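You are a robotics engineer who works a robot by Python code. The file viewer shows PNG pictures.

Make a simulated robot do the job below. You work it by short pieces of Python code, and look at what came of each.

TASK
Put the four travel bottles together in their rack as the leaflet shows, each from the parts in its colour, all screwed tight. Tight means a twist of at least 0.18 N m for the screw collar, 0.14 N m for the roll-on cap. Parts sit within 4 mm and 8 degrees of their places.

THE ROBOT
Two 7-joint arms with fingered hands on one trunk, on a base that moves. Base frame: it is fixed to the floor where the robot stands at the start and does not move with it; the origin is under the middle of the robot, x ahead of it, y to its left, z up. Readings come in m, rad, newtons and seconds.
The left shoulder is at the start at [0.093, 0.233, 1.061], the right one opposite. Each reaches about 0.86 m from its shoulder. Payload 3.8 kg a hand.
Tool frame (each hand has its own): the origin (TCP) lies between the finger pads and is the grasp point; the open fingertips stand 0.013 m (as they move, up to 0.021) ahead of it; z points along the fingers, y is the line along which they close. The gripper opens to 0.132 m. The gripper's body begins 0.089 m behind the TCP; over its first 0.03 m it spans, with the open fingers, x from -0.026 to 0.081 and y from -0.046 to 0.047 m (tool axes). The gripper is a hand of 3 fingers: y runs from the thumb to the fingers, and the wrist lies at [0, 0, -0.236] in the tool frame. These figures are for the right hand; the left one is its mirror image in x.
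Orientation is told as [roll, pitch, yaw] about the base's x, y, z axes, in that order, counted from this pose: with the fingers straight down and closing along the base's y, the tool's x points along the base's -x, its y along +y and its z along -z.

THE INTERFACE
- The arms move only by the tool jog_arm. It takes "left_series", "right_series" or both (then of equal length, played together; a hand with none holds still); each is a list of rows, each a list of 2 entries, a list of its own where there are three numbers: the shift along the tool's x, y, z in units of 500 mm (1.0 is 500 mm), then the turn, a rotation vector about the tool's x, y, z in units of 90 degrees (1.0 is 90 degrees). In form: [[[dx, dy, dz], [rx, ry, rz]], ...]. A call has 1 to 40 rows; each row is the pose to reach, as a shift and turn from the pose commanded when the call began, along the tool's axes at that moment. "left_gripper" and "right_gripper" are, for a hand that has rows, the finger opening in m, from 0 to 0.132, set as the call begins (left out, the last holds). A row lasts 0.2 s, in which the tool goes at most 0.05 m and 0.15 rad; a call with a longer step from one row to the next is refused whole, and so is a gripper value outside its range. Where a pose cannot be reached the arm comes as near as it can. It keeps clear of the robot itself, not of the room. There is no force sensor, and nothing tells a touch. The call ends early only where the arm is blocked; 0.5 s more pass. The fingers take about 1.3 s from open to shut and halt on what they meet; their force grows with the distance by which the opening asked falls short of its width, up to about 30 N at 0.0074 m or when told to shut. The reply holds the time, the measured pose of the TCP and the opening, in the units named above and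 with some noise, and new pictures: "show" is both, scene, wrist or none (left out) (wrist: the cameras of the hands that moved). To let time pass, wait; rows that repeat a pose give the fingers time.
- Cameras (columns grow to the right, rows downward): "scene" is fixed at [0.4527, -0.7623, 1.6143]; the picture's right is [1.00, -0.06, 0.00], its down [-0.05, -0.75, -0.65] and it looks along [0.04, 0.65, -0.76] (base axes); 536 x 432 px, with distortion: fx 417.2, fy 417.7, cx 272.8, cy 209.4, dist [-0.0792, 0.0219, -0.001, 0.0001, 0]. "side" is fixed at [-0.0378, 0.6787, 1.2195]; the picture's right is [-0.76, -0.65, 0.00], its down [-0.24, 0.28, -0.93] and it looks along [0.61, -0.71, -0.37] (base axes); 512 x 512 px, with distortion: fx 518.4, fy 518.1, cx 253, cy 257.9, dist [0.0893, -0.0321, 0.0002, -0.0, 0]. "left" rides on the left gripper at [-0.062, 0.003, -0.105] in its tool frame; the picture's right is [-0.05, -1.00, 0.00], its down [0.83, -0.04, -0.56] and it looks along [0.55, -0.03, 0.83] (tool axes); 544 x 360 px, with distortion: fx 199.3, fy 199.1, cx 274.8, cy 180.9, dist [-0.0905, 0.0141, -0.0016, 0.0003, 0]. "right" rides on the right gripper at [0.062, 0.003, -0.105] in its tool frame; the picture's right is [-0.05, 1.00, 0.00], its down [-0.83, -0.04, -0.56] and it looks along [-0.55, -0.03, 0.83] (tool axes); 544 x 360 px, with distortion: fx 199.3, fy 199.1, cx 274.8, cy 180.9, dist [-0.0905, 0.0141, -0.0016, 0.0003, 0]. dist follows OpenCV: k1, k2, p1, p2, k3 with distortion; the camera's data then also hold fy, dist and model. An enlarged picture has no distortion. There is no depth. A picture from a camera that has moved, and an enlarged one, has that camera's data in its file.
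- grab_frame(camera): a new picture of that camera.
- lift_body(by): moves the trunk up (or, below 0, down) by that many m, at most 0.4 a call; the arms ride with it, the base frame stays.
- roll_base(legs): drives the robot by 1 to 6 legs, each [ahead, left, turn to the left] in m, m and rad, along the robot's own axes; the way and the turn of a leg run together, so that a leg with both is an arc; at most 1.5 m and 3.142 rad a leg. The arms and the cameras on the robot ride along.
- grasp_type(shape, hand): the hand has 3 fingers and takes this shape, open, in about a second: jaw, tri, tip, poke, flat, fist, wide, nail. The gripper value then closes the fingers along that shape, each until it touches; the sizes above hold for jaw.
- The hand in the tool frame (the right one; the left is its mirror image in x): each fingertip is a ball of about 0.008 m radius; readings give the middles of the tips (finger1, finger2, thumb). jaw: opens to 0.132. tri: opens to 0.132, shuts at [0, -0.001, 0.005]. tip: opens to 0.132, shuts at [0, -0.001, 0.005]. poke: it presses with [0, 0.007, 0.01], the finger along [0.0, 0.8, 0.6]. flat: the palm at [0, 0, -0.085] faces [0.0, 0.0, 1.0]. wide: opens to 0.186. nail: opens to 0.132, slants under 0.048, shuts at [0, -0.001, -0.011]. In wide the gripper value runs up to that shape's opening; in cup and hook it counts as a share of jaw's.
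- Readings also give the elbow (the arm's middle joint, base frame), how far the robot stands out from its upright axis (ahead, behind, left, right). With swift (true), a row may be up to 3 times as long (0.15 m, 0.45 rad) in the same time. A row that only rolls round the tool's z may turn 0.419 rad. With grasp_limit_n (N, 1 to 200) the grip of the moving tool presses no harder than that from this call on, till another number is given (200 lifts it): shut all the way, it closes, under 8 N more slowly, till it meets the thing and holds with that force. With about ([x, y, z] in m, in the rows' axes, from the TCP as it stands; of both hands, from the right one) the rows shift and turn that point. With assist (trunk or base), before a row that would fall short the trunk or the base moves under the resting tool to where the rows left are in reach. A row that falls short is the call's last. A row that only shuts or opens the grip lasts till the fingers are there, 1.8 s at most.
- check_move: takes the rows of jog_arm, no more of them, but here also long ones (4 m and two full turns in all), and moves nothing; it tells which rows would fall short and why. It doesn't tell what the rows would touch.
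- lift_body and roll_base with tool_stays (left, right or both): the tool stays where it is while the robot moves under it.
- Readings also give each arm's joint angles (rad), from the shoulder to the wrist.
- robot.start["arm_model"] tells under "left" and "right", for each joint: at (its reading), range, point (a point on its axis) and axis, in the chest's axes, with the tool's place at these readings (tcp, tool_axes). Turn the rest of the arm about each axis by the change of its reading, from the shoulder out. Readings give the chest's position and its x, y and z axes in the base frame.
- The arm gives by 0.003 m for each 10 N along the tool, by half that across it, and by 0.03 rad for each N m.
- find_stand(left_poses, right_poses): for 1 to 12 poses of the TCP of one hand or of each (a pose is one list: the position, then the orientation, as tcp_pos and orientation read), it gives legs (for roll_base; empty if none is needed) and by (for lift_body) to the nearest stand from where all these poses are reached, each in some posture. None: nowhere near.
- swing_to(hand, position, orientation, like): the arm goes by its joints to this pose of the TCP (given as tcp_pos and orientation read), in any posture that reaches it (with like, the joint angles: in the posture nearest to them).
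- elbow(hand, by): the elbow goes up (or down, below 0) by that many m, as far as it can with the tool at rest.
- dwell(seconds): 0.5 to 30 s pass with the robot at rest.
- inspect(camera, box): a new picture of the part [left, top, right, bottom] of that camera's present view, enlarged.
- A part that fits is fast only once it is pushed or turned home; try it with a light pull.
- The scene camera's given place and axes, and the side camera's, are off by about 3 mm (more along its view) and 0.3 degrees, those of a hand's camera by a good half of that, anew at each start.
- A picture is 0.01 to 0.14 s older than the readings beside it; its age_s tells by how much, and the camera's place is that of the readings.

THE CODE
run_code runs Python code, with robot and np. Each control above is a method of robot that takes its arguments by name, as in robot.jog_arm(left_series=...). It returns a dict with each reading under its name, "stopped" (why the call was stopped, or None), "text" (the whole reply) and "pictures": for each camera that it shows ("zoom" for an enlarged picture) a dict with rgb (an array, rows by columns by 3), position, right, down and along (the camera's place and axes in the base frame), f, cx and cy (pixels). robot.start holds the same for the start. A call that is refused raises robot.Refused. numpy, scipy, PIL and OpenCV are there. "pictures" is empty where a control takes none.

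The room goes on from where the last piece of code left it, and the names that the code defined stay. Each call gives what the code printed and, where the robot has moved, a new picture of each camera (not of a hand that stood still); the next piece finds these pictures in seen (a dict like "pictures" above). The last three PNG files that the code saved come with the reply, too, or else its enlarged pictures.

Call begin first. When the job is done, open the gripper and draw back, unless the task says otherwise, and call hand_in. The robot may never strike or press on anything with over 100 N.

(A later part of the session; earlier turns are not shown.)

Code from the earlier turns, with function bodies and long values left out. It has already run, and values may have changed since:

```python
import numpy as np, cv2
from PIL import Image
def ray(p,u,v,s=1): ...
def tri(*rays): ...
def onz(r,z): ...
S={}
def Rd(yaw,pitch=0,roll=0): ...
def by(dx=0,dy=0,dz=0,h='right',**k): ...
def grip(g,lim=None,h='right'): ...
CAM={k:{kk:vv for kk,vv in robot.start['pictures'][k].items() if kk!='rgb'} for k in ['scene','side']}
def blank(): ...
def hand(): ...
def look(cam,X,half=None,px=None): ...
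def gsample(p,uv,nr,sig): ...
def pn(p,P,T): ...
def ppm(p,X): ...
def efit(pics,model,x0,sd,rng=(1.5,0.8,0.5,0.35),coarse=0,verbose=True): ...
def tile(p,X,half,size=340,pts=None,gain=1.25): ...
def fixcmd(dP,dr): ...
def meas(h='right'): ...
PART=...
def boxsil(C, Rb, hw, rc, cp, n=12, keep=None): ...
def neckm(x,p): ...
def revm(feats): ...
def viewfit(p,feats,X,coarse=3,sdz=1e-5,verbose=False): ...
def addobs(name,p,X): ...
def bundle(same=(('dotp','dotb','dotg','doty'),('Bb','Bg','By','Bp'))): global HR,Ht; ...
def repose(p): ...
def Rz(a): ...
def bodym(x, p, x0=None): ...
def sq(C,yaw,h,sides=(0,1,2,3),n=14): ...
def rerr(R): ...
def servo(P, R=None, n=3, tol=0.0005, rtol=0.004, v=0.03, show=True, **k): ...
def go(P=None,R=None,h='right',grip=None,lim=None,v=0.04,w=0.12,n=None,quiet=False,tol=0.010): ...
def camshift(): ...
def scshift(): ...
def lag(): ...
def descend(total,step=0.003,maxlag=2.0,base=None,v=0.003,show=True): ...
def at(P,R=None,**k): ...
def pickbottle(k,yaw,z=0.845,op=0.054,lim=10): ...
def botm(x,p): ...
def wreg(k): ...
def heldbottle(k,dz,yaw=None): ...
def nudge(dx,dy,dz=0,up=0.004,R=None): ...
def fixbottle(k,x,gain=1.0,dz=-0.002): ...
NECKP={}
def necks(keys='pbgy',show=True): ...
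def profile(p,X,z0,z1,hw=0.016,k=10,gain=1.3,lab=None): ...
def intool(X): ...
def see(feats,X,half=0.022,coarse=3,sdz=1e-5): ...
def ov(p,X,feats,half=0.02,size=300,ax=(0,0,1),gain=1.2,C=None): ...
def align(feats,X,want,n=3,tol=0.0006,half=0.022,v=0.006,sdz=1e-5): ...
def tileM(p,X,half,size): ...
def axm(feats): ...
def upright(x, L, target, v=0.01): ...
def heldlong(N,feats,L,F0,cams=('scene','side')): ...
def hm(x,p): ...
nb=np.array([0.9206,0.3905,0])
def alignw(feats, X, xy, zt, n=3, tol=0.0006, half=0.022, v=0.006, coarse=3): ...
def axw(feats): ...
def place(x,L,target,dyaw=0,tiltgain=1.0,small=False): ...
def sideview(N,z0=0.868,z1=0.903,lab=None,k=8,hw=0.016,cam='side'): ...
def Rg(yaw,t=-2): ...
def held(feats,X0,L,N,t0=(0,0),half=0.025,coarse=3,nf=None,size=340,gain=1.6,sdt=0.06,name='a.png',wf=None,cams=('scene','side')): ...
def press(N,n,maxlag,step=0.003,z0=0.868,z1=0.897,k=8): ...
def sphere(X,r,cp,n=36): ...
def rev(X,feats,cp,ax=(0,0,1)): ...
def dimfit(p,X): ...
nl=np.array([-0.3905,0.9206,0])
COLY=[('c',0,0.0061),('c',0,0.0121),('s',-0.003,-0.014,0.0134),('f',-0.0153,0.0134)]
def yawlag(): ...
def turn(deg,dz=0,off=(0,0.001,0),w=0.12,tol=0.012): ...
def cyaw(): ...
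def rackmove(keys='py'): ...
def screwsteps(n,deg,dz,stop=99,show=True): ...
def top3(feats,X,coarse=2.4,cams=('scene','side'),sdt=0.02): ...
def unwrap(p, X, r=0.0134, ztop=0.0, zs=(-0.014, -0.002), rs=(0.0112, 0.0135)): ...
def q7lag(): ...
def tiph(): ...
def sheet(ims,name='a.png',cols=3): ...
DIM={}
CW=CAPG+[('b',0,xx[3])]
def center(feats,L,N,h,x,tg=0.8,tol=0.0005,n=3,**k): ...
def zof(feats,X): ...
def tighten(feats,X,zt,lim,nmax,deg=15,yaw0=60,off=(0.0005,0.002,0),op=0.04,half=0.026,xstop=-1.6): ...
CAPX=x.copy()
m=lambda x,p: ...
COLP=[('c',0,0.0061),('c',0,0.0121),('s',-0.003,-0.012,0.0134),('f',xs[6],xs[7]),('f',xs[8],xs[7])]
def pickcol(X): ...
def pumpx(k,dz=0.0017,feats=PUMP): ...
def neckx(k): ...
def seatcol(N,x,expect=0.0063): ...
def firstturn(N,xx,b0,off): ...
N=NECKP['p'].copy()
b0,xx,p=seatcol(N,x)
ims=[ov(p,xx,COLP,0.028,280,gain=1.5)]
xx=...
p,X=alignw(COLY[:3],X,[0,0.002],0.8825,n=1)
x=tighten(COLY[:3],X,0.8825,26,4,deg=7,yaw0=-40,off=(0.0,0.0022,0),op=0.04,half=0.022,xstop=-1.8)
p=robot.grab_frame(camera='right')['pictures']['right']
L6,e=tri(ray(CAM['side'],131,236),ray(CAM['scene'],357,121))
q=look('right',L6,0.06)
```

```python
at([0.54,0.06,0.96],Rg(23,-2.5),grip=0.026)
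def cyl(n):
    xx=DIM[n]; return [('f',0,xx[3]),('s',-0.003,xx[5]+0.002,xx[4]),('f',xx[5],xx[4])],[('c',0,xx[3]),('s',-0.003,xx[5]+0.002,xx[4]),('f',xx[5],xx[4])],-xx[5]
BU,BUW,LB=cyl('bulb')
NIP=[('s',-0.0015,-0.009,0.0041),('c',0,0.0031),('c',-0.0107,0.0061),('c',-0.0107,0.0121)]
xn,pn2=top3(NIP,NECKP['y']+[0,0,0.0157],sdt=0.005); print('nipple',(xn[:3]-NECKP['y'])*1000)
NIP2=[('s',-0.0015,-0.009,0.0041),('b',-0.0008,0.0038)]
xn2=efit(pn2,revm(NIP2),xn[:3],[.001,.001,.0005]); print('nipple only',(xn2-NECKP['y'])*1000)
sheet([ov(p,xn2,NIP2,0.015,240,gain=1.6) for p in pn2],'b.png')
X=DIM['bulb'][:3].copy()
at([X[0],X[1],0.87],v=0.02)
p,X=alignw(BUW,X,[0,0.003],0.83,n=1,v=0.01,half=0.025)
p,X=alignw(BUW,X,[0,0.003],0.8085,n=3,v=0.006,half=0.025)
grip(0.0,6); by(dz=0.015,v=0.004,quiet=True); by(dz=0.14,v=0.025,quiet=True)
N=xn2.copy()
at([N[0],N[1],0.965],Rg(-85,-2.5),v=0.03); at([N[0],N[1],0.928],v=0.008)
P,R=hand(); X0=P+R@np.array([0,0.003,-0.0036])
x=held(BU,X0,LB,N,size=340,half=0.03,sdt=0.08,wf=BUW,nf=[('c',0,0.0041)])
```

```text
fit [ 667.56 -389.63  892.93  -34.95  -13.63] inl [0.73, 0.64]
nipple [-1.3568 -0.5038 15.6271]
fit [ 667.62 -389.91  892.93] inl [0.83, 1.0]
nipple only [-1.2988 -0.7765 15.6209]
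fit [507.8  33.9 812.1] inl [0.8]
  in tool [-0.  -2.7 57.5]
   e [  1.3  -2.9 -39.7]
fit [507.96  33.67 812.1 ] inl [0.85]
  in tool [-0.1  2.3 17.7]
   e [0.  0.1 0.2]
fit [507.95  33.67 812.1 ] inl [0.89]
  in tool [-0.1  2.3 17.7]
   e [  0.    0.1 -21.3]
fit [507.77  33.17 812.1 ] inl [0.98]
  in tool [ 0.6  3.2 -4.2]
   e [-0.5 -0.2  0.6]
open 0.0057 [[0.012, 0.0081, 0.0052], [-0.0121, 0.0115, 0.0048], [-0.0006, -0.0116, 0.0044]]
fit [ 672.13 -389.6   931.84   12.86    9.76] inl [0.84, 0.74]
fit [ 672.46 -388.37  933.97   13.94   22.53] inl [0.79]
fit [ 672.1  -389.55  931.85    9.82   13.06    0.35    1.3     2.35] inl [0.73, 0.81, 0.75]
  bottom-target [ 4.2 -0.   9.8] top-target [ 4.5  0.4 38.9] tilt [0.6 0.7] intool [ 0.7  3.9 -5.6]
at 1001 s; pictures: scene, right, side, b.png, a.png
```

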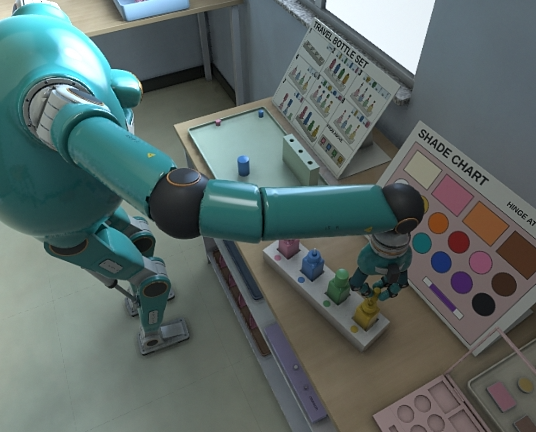

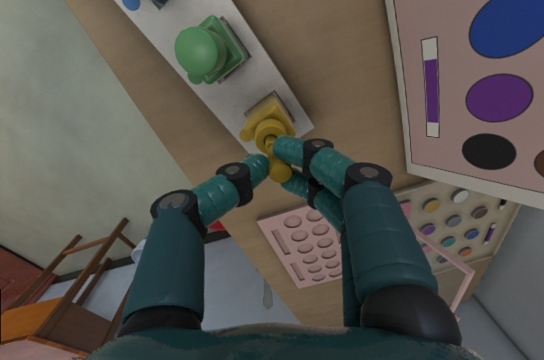

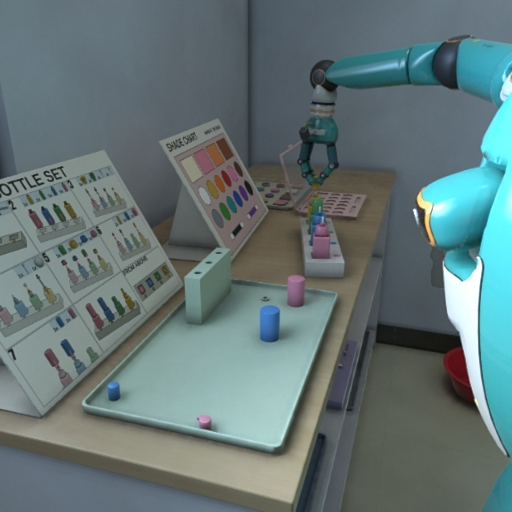

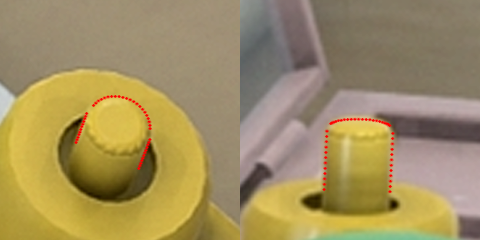

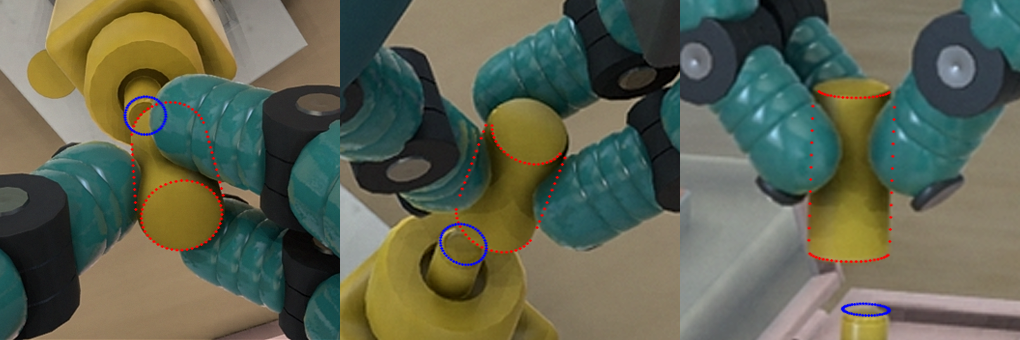

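```python
x,bot=center(BU,LB,N,0.003,x,size=280,half=0.028,sdt=0.03,wf=BUW,nf=[('c',0,0.0041)],tol=0.0005,n=4)
def pushon(N,n,maxlag,step=0.002,z0=0.876,z1=0.926,k=5,first=1):
    global b0
    b0=lag(); ims=[]
    for i in range(n):
        by(dz=-step,v=0.001,quiet=True,tol=0.025); l=lag()-b0; print('%.1f'%((i+1)*step*1000),l.round(1),end=' ')
        if i>=first: ims.append(sideview(N,z0,z1,lab='%.0f %.1f'%((i+1)*step*1000,l[2]),k=k,hw=0.016))
        if l[2]>maxlag: break
    print(S['right_fingertips']); sheet(ims[-7:],'b.png',cols=7)
if np.linalg.norm((bot-N)[:2])<0.0007: pushon(N,7,2.3)
```

```text
fit [ 668.43 -390.16  925.6     3.73   -7.01] inl [0.76, 0.79]
fit [ 668.04 -389.25  927.4     7.      7.9 ] inl [0.72]
fit [ 668.44 -390.12  925.59    4.19   -2.76   -0.43    1.01    2.06] inl [0.74, 0.78, 0.78]
  bottom-target [ 0.7 -0.1  3.5] top-target [ 0.8 -0.2 32.7] tilt [ 0.2 -0.2] intool [ 0.9  3.9 -6. ]
fit [ 667.12 -389.95  924.04    9.12   -3.29] inl [0.78, 0.5]
fit [ 666.27 -389.27  927.11    3.4     1.29] inl [0.76]
fit [ 667.09 -389.82  923.85    4.63    0.27   -0.8     0.49    3.19] inl [0.76, 0.78, 0.54]
  bottom-target [-0.7  0.1  1.8] top-target [-0.5  0.1 30.9] tilt [0.3 0. ] intool [ 0.8  3.9 -5.8]
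fit [ 668.29 -389.51  926.05   11.52   -2.06] inl [0.79, 0.43]
fit [ 668.38 -389.45  929.71    6.85   12.31] inl [0.76]
fit [ 668.23 -389.45  926.1     6.9     4.92    0.17   -0.05    3.55] inl [0.78, 0.78, 0.46]
  bottom-target [0.4 0.3 4. ] top-target [ 0.6  0.5 33.2] tilt [0.4 0.3] intool [ 0.5  3.9 -5.4]
fit [ 667.12 -391.01  924.15   11.03   -3.97] inl [0.9, 0.69]
fit [ 667.11 -389.66  926.63    1.66    2.73] inl [0.77]
fit [ 667.08 -390.97  924.19    3.09   -0.17    0.05    1.29    2.43] inl [0.76, 0.82, 0.72]
  bottom-target [-0.6 -1.1  2.1] top-target [-0.5 -1.1 31.3] tilt [ 0.2 -0. ] intool [ 0.8  3.9 -5.8]
at 1007 s; pictures: scene, right, side, a.png
```

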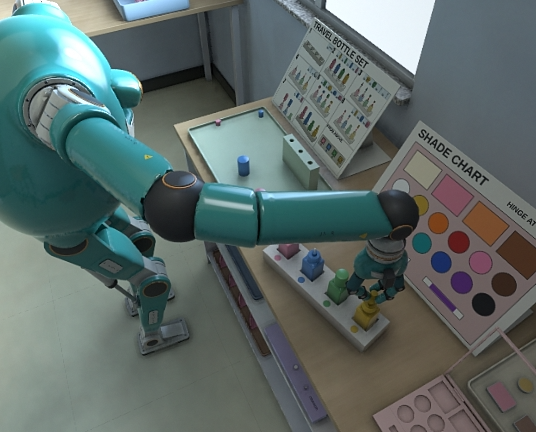

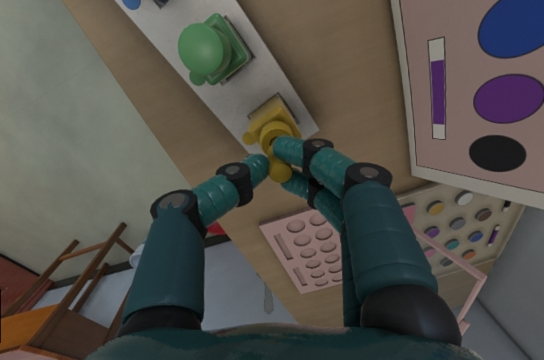

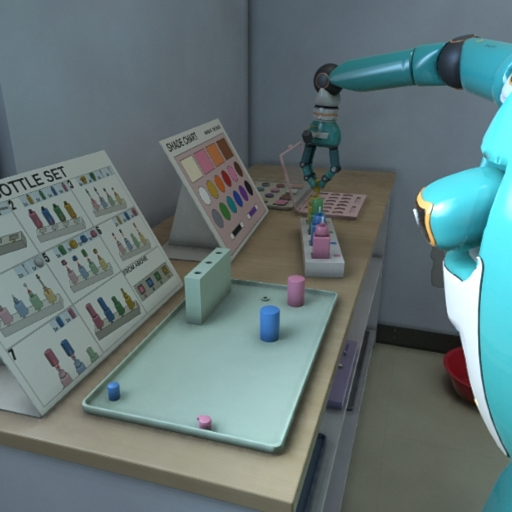

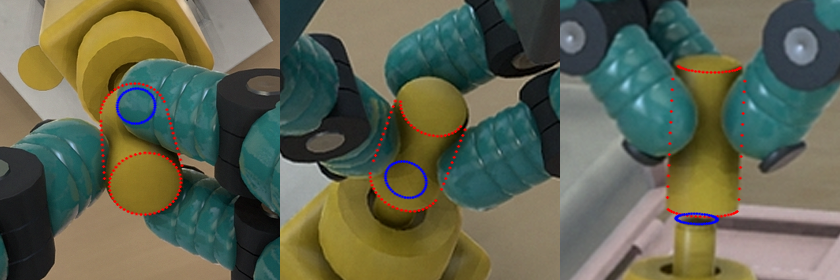

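```python
def fine(feats,L,N,x,tol=0.00045,n=6,g=0.65,half=0.028):
    m=axm(feats)
    for i in range(n):
        bot=x[:3]-np.r_[x[3:5],1]*L; e=(N-bot)[:2]
        if np.linalg.norm(e)<tol: break
        by(g*e[0],g*e[1],0,quiet=True)
        C=x[:3]-[0,0,L*0.6]; pics=[look(c_,C,half) for c_ in ['scene','side']]
        x=efit(pics,m,np.r_[x[:2]+g*e,x[2],x[3:5]],[.002,.002,.002,.004,.004],coarse=1.2,rng=(1.5,1.0,0.6,0.4),verbose=False)
        print('  bottom',((x[:3]-np.r_[x[3:5],1]*L-N)*1000).round(2))
    return x,x[:3]-np.r_[x[3:5],1]*L
x,bot=fine(BU,LB,N,x[:5])
if np.linalg.norm((bot-N)[:2])<0.0006: pushon(N,7,2.3)
else: blank()
```

```text
bottom [-0.93 -0.46  1.82]
  bottom [-0.11 -0.28  1.92]
2.0 [ 0.5 -0.2  0.8] 4.0 [0.4 0.1 0.2] 6.0 [ 0.5 -0.1  0.6] 8.0 [-0.2  0.   0.4] 10.0 [0.5 0.2 0.6] 12.0 [0.2 0.4 0.2] 14.0 [0.8 0.2 1.2] [[0.0119, 0.0061, 0.005], [-0.0121, 0.0115, 0.0048], [0.0003, -0.0115, 0.0046]]
at 1016 s; pictures: scene, right, side, b.png
```

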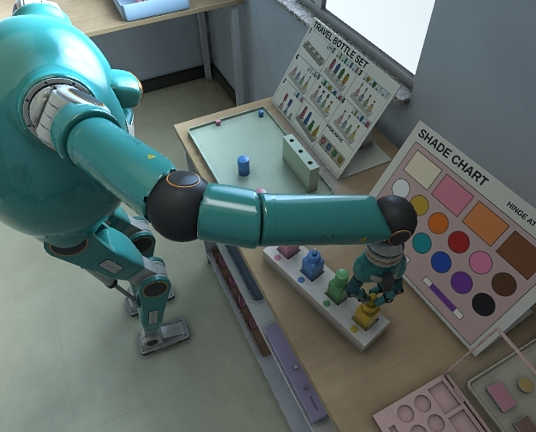

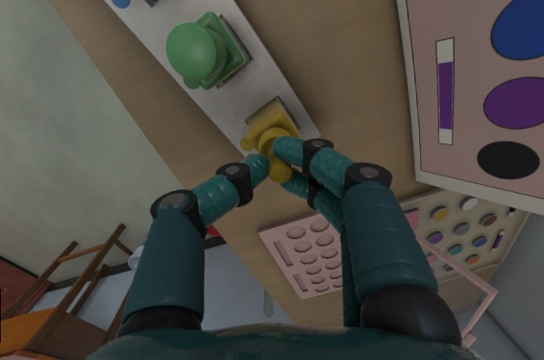

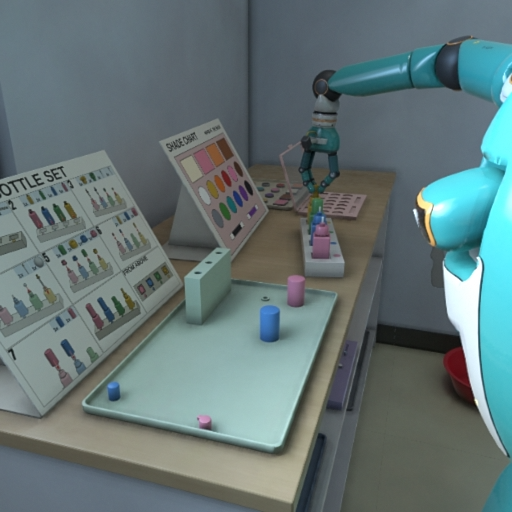

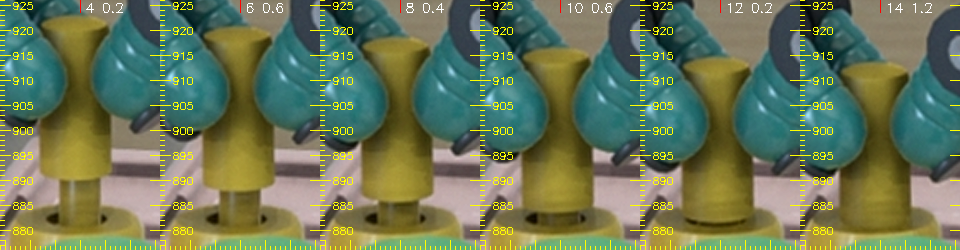

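```python
by(dz=-0.002,v=0.001,quiet=True); print(lag()-b0)
ims=[sideview(N,0.856,0.916,lab='push',k=5,hw=0.02)]; i1=look('scene',N-[0,0,0.03],0.05)
by(dz=0.0065,v=0.001,quiet=True); print(lag()-b0)
ims.append(sideview(N,0.856,0.916,lab='pull',k=5,hw=0.02)); i2=look('scene',N-[0,0,0.03],0.05)
by(dz=-0.004,v=0.001,quiet=True); print(lag()-b0)
ims.append(sideview(N,0.856,0.916,lab='back',k=5,hw=0.02))
sheet(ims); sheet([tile(i,N-[0,0,0.02],0.035,300,gain=1.6) for i in (i1,i2)],'b.png')
```

```text
[ 0.3695 -0.158   2.7315]
[ 0.0527  0.7652 -0.3536]
[-0.43   -0.443   1.3808]
at 1021 s; pictures: scene, side, a.png, b.png
```

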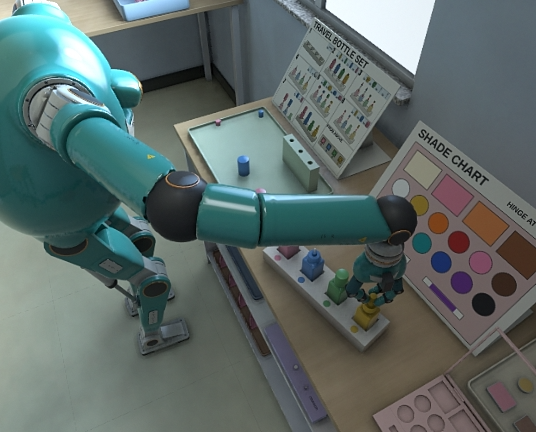

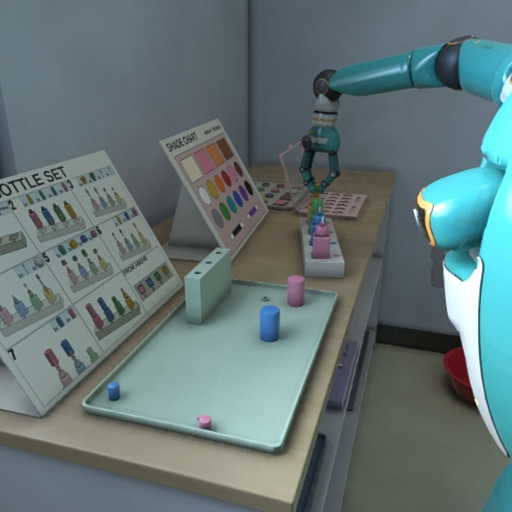

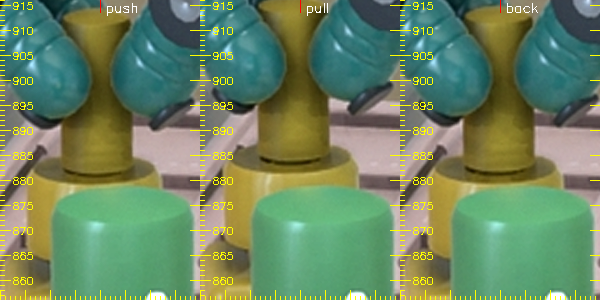

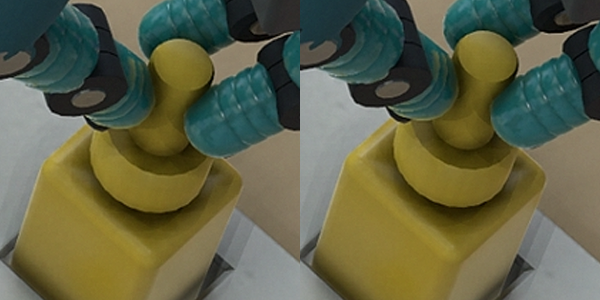

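```python
by(dz=0.001,quiet=True); grip(0.028); by(dz=0.03,v=0.006,quiet=True)
def presstop(feats,X,maxlag,yaw=38,z0=None,z1=None,k=6,xy=(0,-0.001),half=0.025):
    global ims
    go(R=Rd(yaw),quiet=True)
    p,Xw=alignw(feats,X,xy,X[2]+0.021,n=2,half=half)
    grip(0.0,200); print(lag()); z0=z0 or X[2]-0.036; z1=z1 or X[2]+0.008
    ims=[sideview(X,z0,z1,lab='before',k=k)]
    press(X,10,maxlag,z0=z0,z1=z1,k=k)
    by(dz=0.001*maxlag+0.005,v=0.003,quiet=True,tol=0.02); by(dz=0.02,v=0.01,quiet=True); ims.append(sideview(X,z0,z1,lab='after',k=k))
    sheet(ims[:1]+ims[1:][-5:],cols=6)
presstop(BUW,np.r_[N[:2],0.9122],6.5)
```

```text
open 0.0292 [[0.0117, 0.023, 0.0047], [-0.0116, 0.0225, 0.0044], [-0.0007, -0.0233, 0.0041]]
fit [ 667.55 -390.65  912.2 ] inl [0.78]
  in tool [-2.3 -3.9 26.9]
   e [ 3.6 -0.8 -6.3]
fit [ 667.84 -390.2   912.2 ] inl [0.79]
  in tool [-0.  -1.6 20.3]
   e [ 0.5 -0.4  0.1]
fit [ 667.72 -390.55  912.2 ] inl [0.77]
  in tool [ 0.7  0.5 20.2]
   e [-1.4  0.8  0.6]
open 0.0002 [[0.0118, 0.0042, 0.0049], [-0.0118, 0.0055, 0.005], [0.0008, -0.0065, 0.0026]]
[ 0.7322 -0.03   -0.5737]
0.9294 [-0.3  0.3 -0.1] [[0.0118, -0.0006, 0.003], [-0.0115, 0.0006, 0.003], [-0.0007, 0.001, 0.0]]
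0.9267 [ 0.1  0.2 -0.5] [[0.0118, -0.0006, 0.003], [-0.0115, 0.0006, 0.003], [-0.0007, 0.001, 0.0]]
0.9243 [-0.4  0.2  1.2] [[0.0118, -0.0006, 0.003], [-0.0115, 0.0006, 0.003], [-0.0007, 0.001, 0.0]]
0.9237 [ 0.7 -0.4  3.1] [[0.0118, -0.0006, 0.003], [-0.0116, 0.0013, 0.0022], [-0.0007, 0.001, 0.0]]
0.9234 [ 0.5 -0.9  5.8] [[0.0118, -0.0006, 0.003], [-0.0125, 0.0005, 0.0021], [-0.0003, 0.0021, -0.0014]]
0.9229 [0.7 0.2 8.5] [[0.0114, -0.0013, 0.0025], [-0.0125, 0.0005, 0.0021], [-0.0003, 0.0021, -0.0014]]
at 1044 s; pictures: scene, right, side, a.png
```

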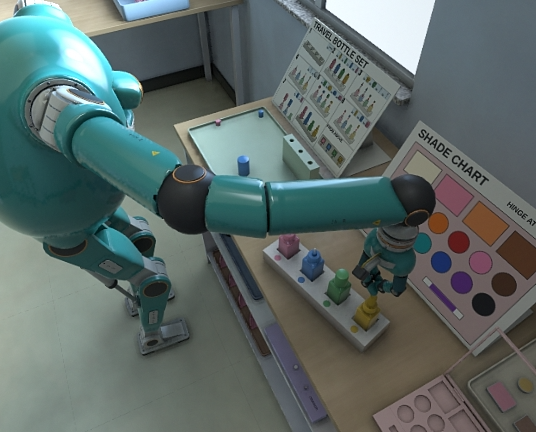

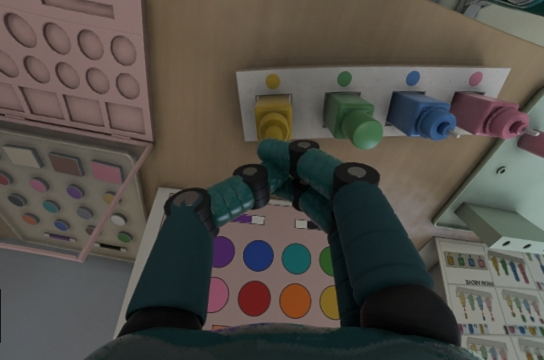

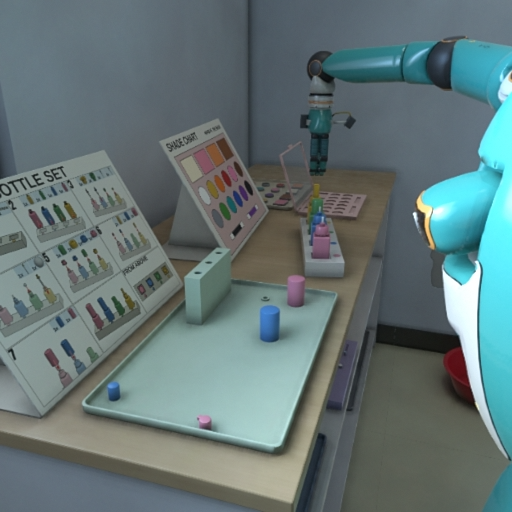

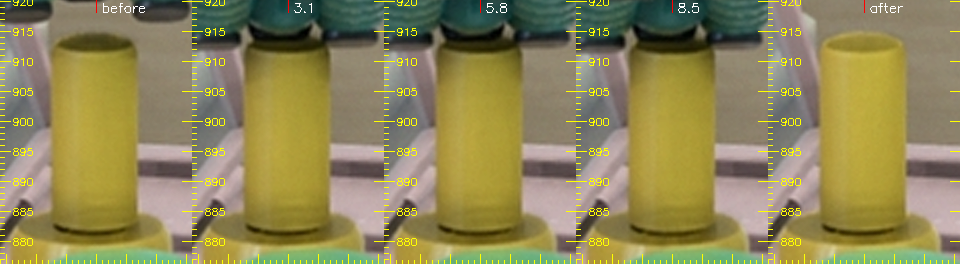

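```python
by(dz=0.03,quiet=True); grip(0.026)
HB,HBW,LHB=cyl('headb')
STEM=[('s',-0.0015,-0.011,0.0021),('s',-0.0135,-0.018,0.0053),('c',-0.0197,0.0061),('c',-0.0197,0.0121)]
at([0.5,0.05,0.97],Rd(-60))
X=DIM['headb'][:3].copy()
at([X[0]-0.01,X[1]-0.01,0.95],Rd(-150)); at([X[0]-0.02,X[1]-0.01,0.85],v=0.02); print(S['right_joint angles'])
p,X=see(HBW,X,coarse=4); p2=look('right',X,0.06)
sheet([ov(p,X,HBW,0.018,400,gain=1.4),tile(p2,X,0.06,400)]); T0=tileM(p,X,0.018,400); T1=tileM(p2,X,0.06,400)
```

```text
open 0.0252 [[0.0125, 0.0199, 0.0066], [-0.0117, 0.0215, 0.0049], [-0.0003, -0.0213, 0.0041]]
[1.698, 0.148, -1.258, 0.846, 1.414, -1.489, 2.471]
fit [485.56 351.63 802.68] inl [0.94]
  in tool [23.6  1.  45.2]
at 1055 s; pictures: scene, right, side, a.png
```

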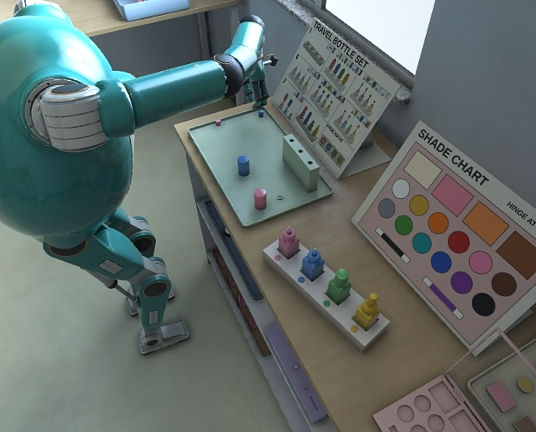

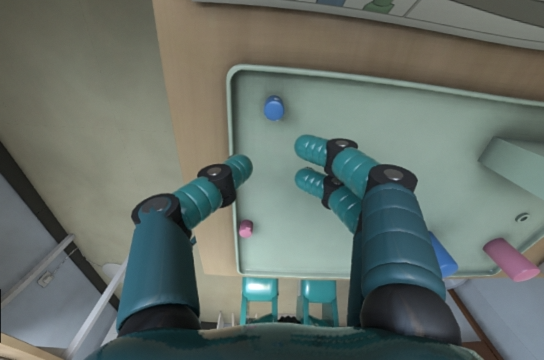

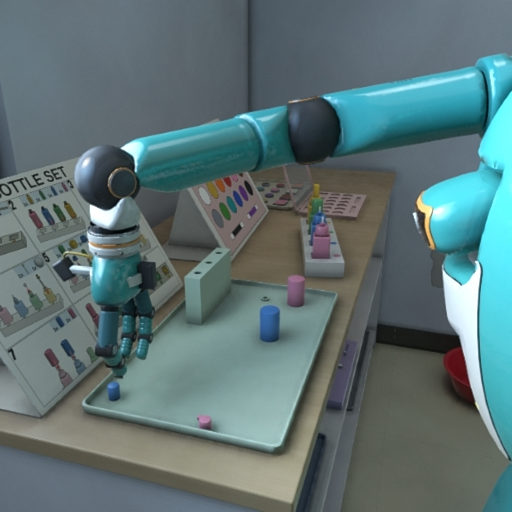

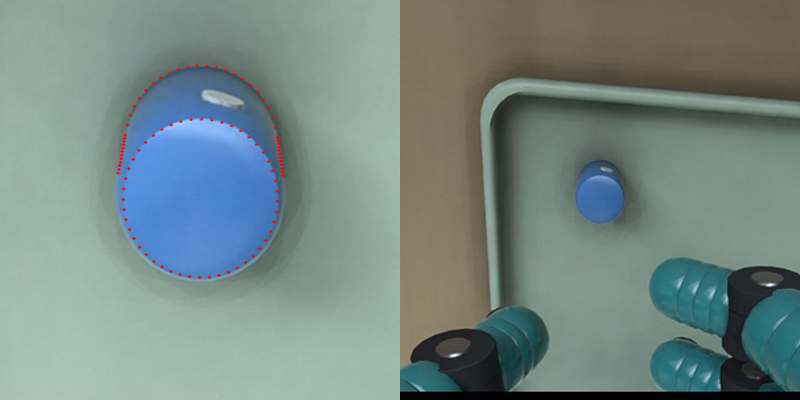

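```python
def oncyl(r_,X,r):
    o,d=r_; w=(o-X)[:2]; A=d[:2]@d[:2]; B=2*w@d[:2]; C_=w@w-r*r; t=(-B-np.sqrt(B*B-4*A*C_))/(2*A); Q=o+d*t-X; return np.degrees(np.arctan2(Q[1],Q[0])),Q[2]
print(oncyl(T0(222,100),X,0.0078))
print((onz(T1(89,200),0.7935)-X)@nl,(onz(T1(200,89),0.7935)-X)@nb)
Xh=X.copy()
Xq=np.r_[PART['headp'][:2],0.799]
at([Xq[0]+0.0,Xq[1]-0.005,0.85],Rd(-150),v=0.03)
HP=[('c',0,0.0069),('s',-0.003,-0.013,0.00766)]
p,Xq=see(HP,Xq,coarse=5); p2=look('right',Xq,0.06); ps=look('side',Xq)
sheet([ov(p,Xq,HP,0.018,400,gain=1.2),tile(p2,Xq,0.06,400),ov(ps,Xq,HP,0.018,400,gain=1.0)]); T0=tileM(p,Xq,0.018,400); T1=tileM(p2,Xq,0.06,400); T2=tileM(ps,Xq,0.018,400); pq=p
```

```text
(np.float64(12.726541147404664), np.float64(-0.0046578016125196076))
0.03509141749525721 0.028166665765089083
fit [346.84 316.86 799.  ] inl [0.85]
  in tool [ 5.6 -3.3 49.5]
at 1057 s; pictures: scene, right, side, a.png
```

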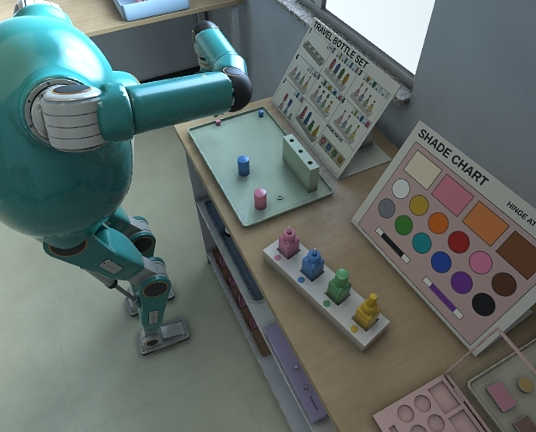

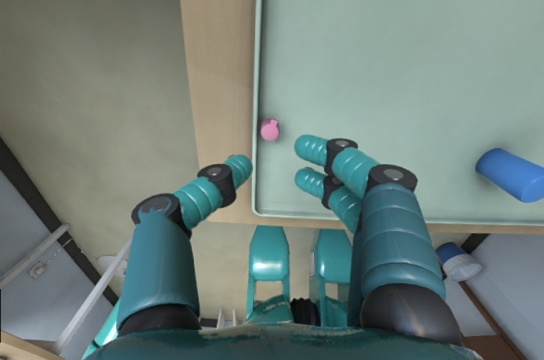

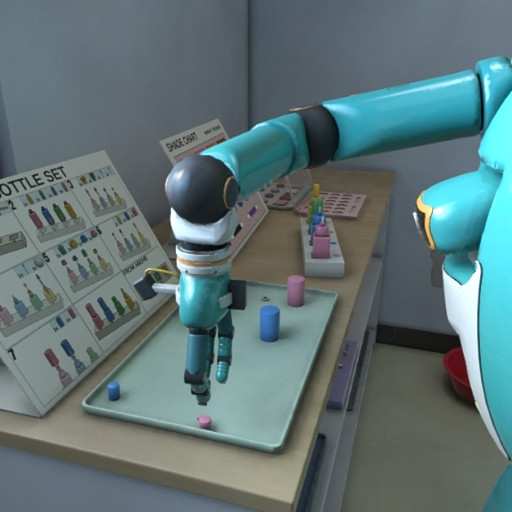

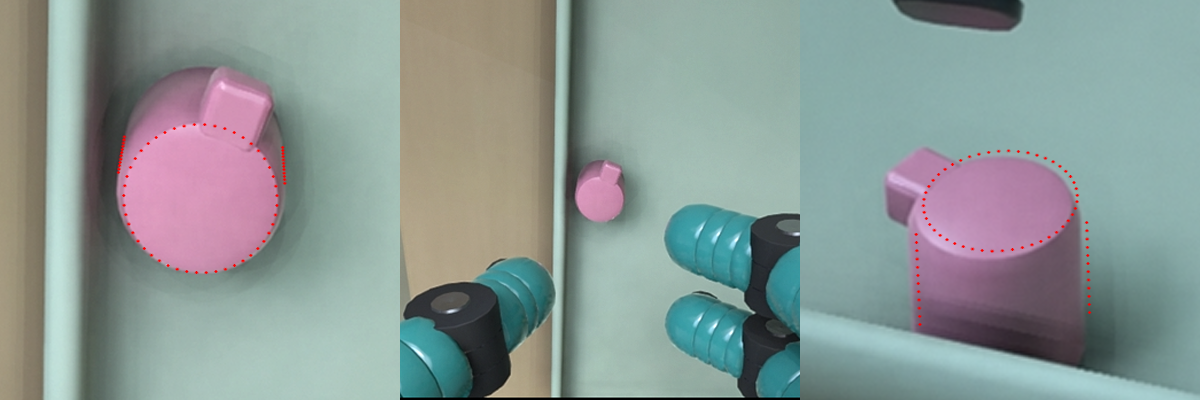

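```python
s1=onz(T0(243,82),0.798)-Xq; print('spout',np.degrees(np.arctan2(s1[1],s1[0])),np.linalg.norm(s1[:2]),'rim',(onz(T0(65,200),0.7935)-Xq)@nl)
def stemx(k):
    N=NECKP[k]; x,pics=top3(STEM,N+[0,0,0.0239],sdt=0.005)
    S2=[('s',-0.0015,-0.009,0.0021),('o',-0.0018,0.0021)]
    m=lambda x,p: tuple(np.vstack(t) for t in zip(rev(x[:3],S2[:1],p['position']),[a[np.argsort(-((sphere(x[:3]-[0,0,0.0018],0.0021,p['position'])[0])[:,2]))[:12]] for a in sphere(x[:3]-[0,0,0.0018],0.0021,p['position'])]))
    x2=efit(pics,revm(S2[:1]),x[:3],[.001,.001,.0001]); print(k,'stem',((x[:3]-N)*1000).round(1),((x2-N)*1000).round(1))
    return x2,[tile(p,x2-[0,0,0.008],0.018,240,[(rev(x2,S2[:1]+[('c',0,0.0021)],p['position'])[0],(255,0,0))],1.4) for p in pics]
SB,ib=stemx('b'); SP,ip=stemx('p'); sheet(ib+ip,'b.png',cols=4)
grip(0.018); at([0.42,0.30,0.88],Rg(-40,-2.5)); at([Xh[0],Xh[1],0.86],Rg(69.7,-2.5))
p,X=alignw(HBW,Xh,[0,0.003],0.82,n=1,v=0.01)
p,X=alignw(HBW,X,[0,0.003],0.803,n=3,v=0.004)
x=efit([p],revm(HBW),X,[.003,.003,.003],coarse=1.2); print(intool(x),S['right_fingertips'],lag())
sheet([ov(p,X,HBW,0.035,340),ov(look('side',X,0.035),X,HBW,0.035,340)])
```

```text
spout 6.819804720495911 0.010978957570829978 rim 0.012532866236704313
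fit [ 573.75 -266.03  901.06   11.94    4.16] inl [0.65, 0.77]
fit [ 573.65 -265.73  901.06] inl [0.88, 1.0]
b stem [-0.1  0.1 23.9] [-0.2  0.4 23.9]
fit [ 525.69 -204.9   901.07  -12.52    3.81] inl [0.78, 0.83]
fit [ 525.65 -204.54  901.07] inl [0.92, 1.0]
p stem [-0.4 -0.1 23.9] [-0.4  0.3 23.9]
open 0.0156 [[0.012, 0.0149, 0.0046], [-0.011, 0.0153, 0.0045], [-0.0006, -0.0164, 0.0029]]
fit [485.   351.22 802.68] inl [0.86]
  in tool [-0.7 -3.3 56.3]
   e [  3.8  -0.8 -39.1]
fit [485.42 351.07 802.68] inl [0.9]
  in tool [ 0.7  1.  17.6]
   e [ 0.9 -1.2 -0.7]
fit [485.43 351.07 802.68] inl [0.88]
  in tool [ 0.7  0.9 17.6]
   e [  1.   -1.2 -17.7]
fit [485.47 350.66 802.68] inl [0.95]
  in tool [ 0.3  3.8 -0.9]
   e [-0.8  0.   0.4]
fit [484.64 351.43 802.68] inl [0.99]
  in tool [-0.2  3.3 -0.2]
   e [-0.2  0.2 -0. ]
fit [484.64 351.41 802.73] inl [0.99]
[-0.0001  0.0033 -0.0002] [[0.0122, 0.0176, 0.0048], [-0.0113, 0.017, 0.005], [-0.0006, -0.0182, 0.0037]] [-0.5212  0.2197 -1.5692]
at 1072 s; pictures: scene, right, side, b.png, a.png
```

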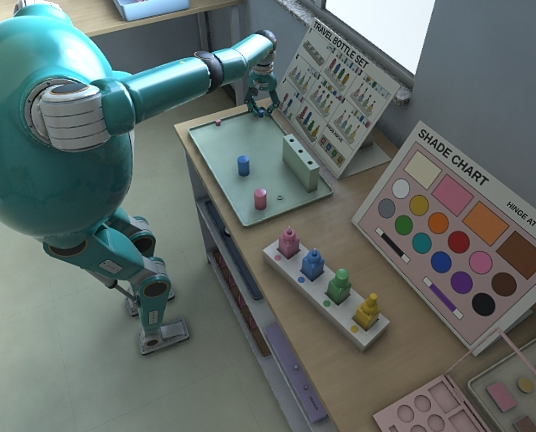

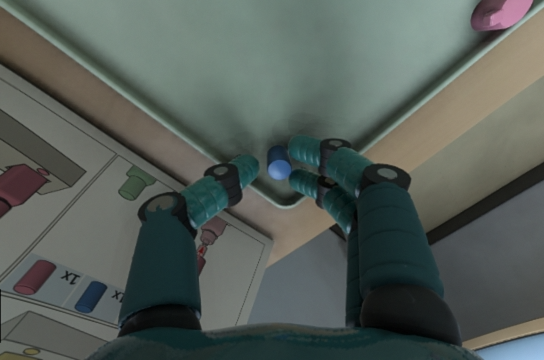

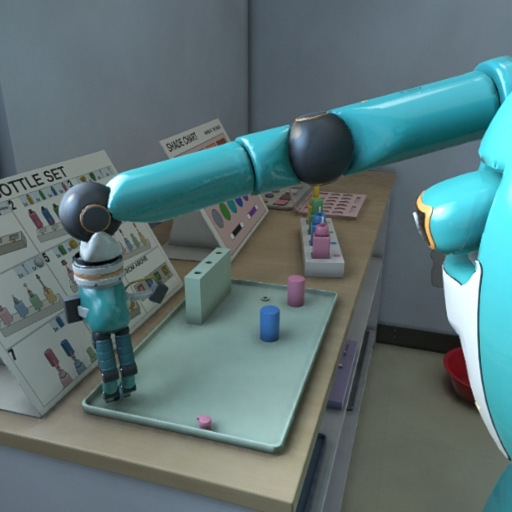

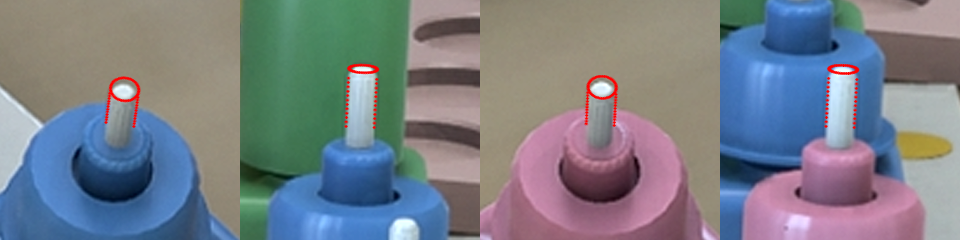

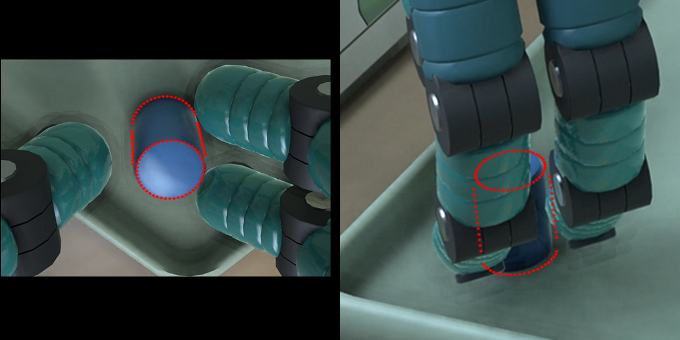

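```python
grip(0.0,6); by(dz=0.015,v=0.004,quiet=True); by(dz=0.145,v=0.025,quiet=True)
N=SB.copy()
at([0.53,0.0,0.97],Rg(-10,-2.5)); at([N[0],N[1],0.965],Rg(-85,-2.5),v=0.03); at([N[0],N[1],0.931],v=0.008)
P,R=hand(); X0=P+R@np.array([0,0.0035,0.0])
x=held(HB,X0,LHB,N,size=340,half=0.024,sdt=0.08,wf=HBW,nf=[('c',0,0.0021)])
place(x,LHB,N+[0,0,0.003],tiltgain=0.8)
x=held(HB,N+[0,0,0.003+LHB],LHB,N,size=340,half=0.024,sdt=0.04,wf=HBW,nf=[('c',0,0.0021)])
```

```text
open 0.006 [[0.0123, 0.0089, 0.0051], [-0.0122, 0.0096, 0.005], [-0.0005, -0.0124, 0.0043]]
fit [ 577.   -266.55  931.86   20.94  -11.9 ] inl [0.74, 0.68]
fit [ 575.91 -265.01  933.12   27.61   -0.04] inl [0.73]
fit [ 576.99 -266.51  931.88   21.75   -7.95   -1.1     1.58    1.39] inl [0.72, 0.72, 0.62]
  bottom-target [ 2.9 -0.6 10.6] top-target [ 3.3 -0.8 30.8] tilt [ 1.2 -0.5] intool [ 0.2  3.  -1.1]
fit [ 574.5  -265.59  923.31   26.09  -22.89] inl [0.74, 0.62]
fit [ 572.74 -263.56  924.24   10.09   -0.9 ] inl [0.74]
fit [ 574.36 -265.44  923.41    8.78   -3.45   -1.63    1.9     0.88] inl [0.73, 0.69, 0.62]
  bottom-target [0.5 0.4 2.1] top-target [ 0.7  0.3 22.4] tilt [ 0.5 -0.2] intool [ 0.1  3.  -0.9]
at 1086 s; pictures: scene, right, side, a.png
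```

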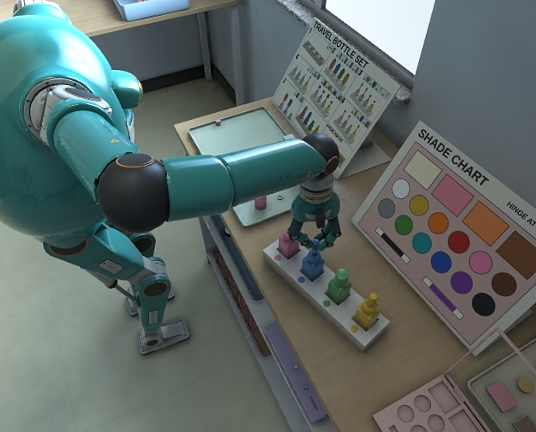

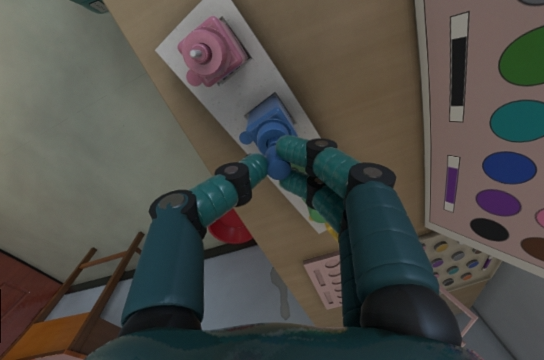

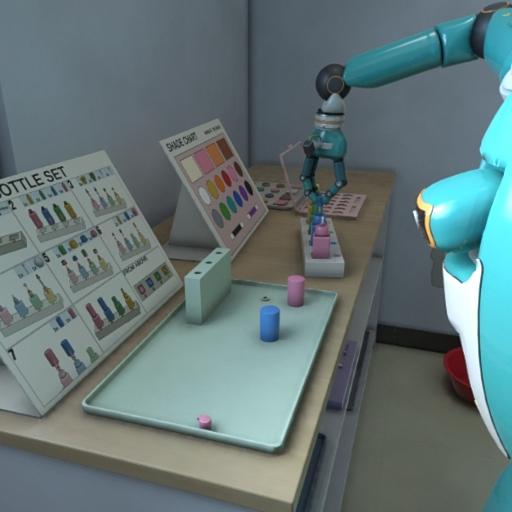

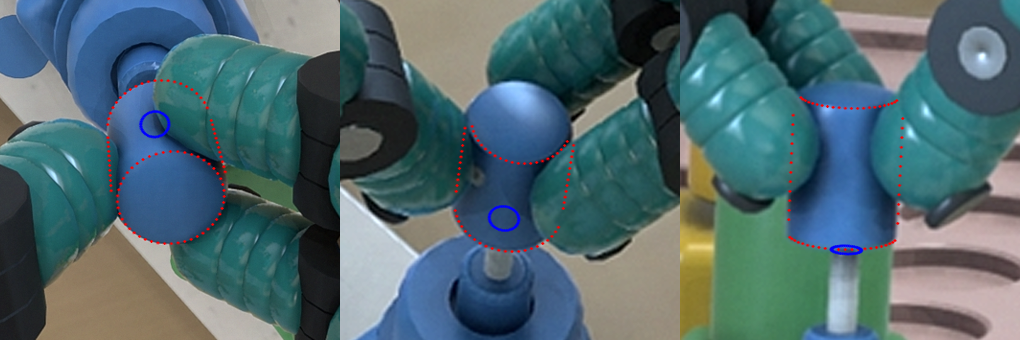

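```python
C=(N+[0,0,0.003+LHB]+N)/2; pc=look('scene',C,0.024); print('nozzle',oncyl(tileM(pc,C,0.024,340)(137,178),x[:3],0.0078))
x,bot=fine(HB,LHB,N,x[:5],tol=0.0004,half=0.024)
if np.linalg.norm((bot-N)[:2])<0.0006: pushon(N,8,2.5,z0=0.88,z1=0.926,k=5)
else: blank()
```

```text
nozzle (np.float64(-143.62021932670194), np.float64(-0.006235899998487948))
  bottom [-0.45  0.33  2.1 ]
  bottom [0.14 0.75 2.06]
  bottom [0.2  0.57 2.2 ]
  bottom [ 0.27 -0.12  2.12]
2.0 [-0.1 -0.4  0.8] 4.0 [-0.5  0.1  1.6] 6.0 [ 0.9 -1.1  0.5] 8.0 [ 0.2 -1.3  0.5] 10.0 [ 0.1 -2.3  1. ] 12.0 [ 0.7 -1.9  2. ] 14.0 [ 0.6 -1.   2.8] [[0.0121, 0.0088, 0.0051], [-0.0114, 0.0099, 0.0056], [0.0, -0.0106, 0.0038]]
at 1096 s; pictures: scene, right, side, b.png
```

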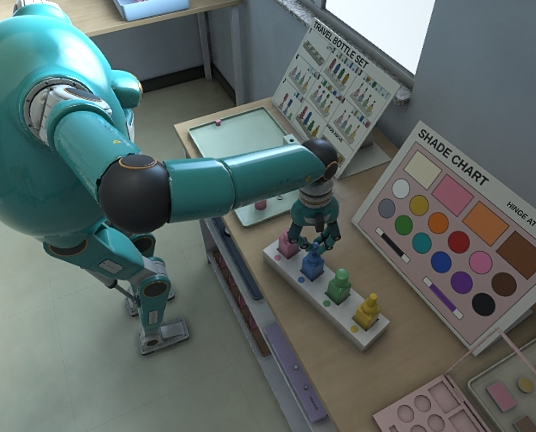

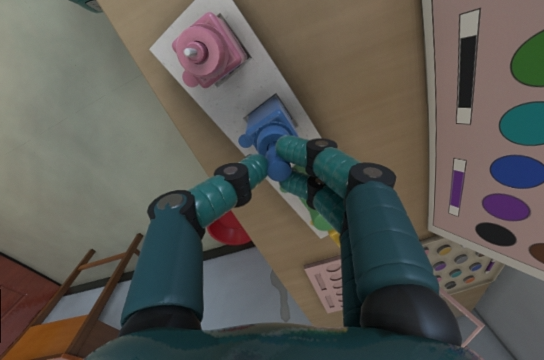

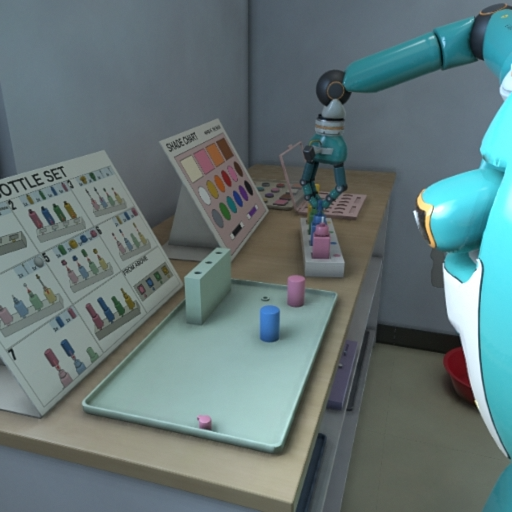

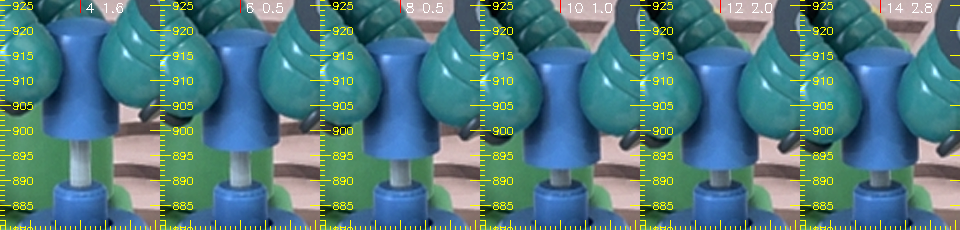

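```python
def pulltest(N,z0,z1,up=0.0065,k=4):
    ims=[sideview(N,z0,z1,lab='push',k=k,hw=0.022)]
    by(dz=up,v=0.001,quiet=True); ims.append(sideview(N,z0,z1,lab='pull',k=k,hw=0.022))
    by(dz=-(up-0.003),v=0.001,quiet=True); ims.append(sideview(N,z0,z1,lab='back',k=k,hw=0.022)); print(lag()-b0)
    sheet(ims,'b.png')
pulltest(N,0.862,0.922)
grip(0.028); by(dz=0.03,v=0.006,quiet=True)
presstop(HBW,np.r_[N[:2],0.9143],6.0)
```

```text
[ 0.9744 -1.4959  0.9539]
open 0.0277 [[0.0118, 0.0218, 0.0053], [-0.0124, 0.0218, 0.0053], [0.0, -0.0236, 0.004]]
fit [ 572.28 -267.88  914.3 ] inl [0.56]
  in tool [-2.1 -2.6 29.7]
   e [ 2.7 -0.  -8. ]
fit [ 572.54 -267.86  914.3 ] inl [0.63]
  in tool [ 0.2 -0.9 21.6]
   e [-0.2 -0.   0.2]
open 0.0 [[0.012, 0.0042, 0.0044], [-0.0127, 0.0036, 0.0034], [0.0002, -0.0059, 0.0034]]
[-0.1178 -0.5427 -0.1346]
0.9334 [-0.7 -0.1  0.4] [[0.0118, -0.001, 0.0031], [-0.0125, 0.0004, 0.0033], [0.0002, 0.0003, 0.0008]]
0.9297 [-1.3 -0.3  0.6] [[0.0118, -0.001, 0.0031], [-0.0125, 0.0004, 0.0033], [0.0002, 0.0003, 0.0008]]
0.9277 [-0.8 -1.3  1.1] [[0.0118, -0.001, 0.0031], [-0.0125, 0.0004, 0.0033], [-0.0002, -0.0009, 0.0003]]
0.9276 [ 0.2 -1.3  3.7] [[0.0118, -0.001, 0.0031], [-0.0125, 0.0004, 0.0033], [-0.0002, -0.0009, 0.0003]]
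0.9255 [-0.1 -0.3  5.6] [[0.0118, -0.001, 0.0031], [-0.0118, -0.0001, 0.0019], [-0.0001, 0.0014, -0.0013]]
0.9253 [ 0.7 -1.8  8.2] [[0.0126, -0.0017, 0.0029], [-0.0119, -0.0001, 0.0022], [0.0, 0.0019, -0.001]]
at 1121 s; pictures: scene, right, side, b.png, a.png
```

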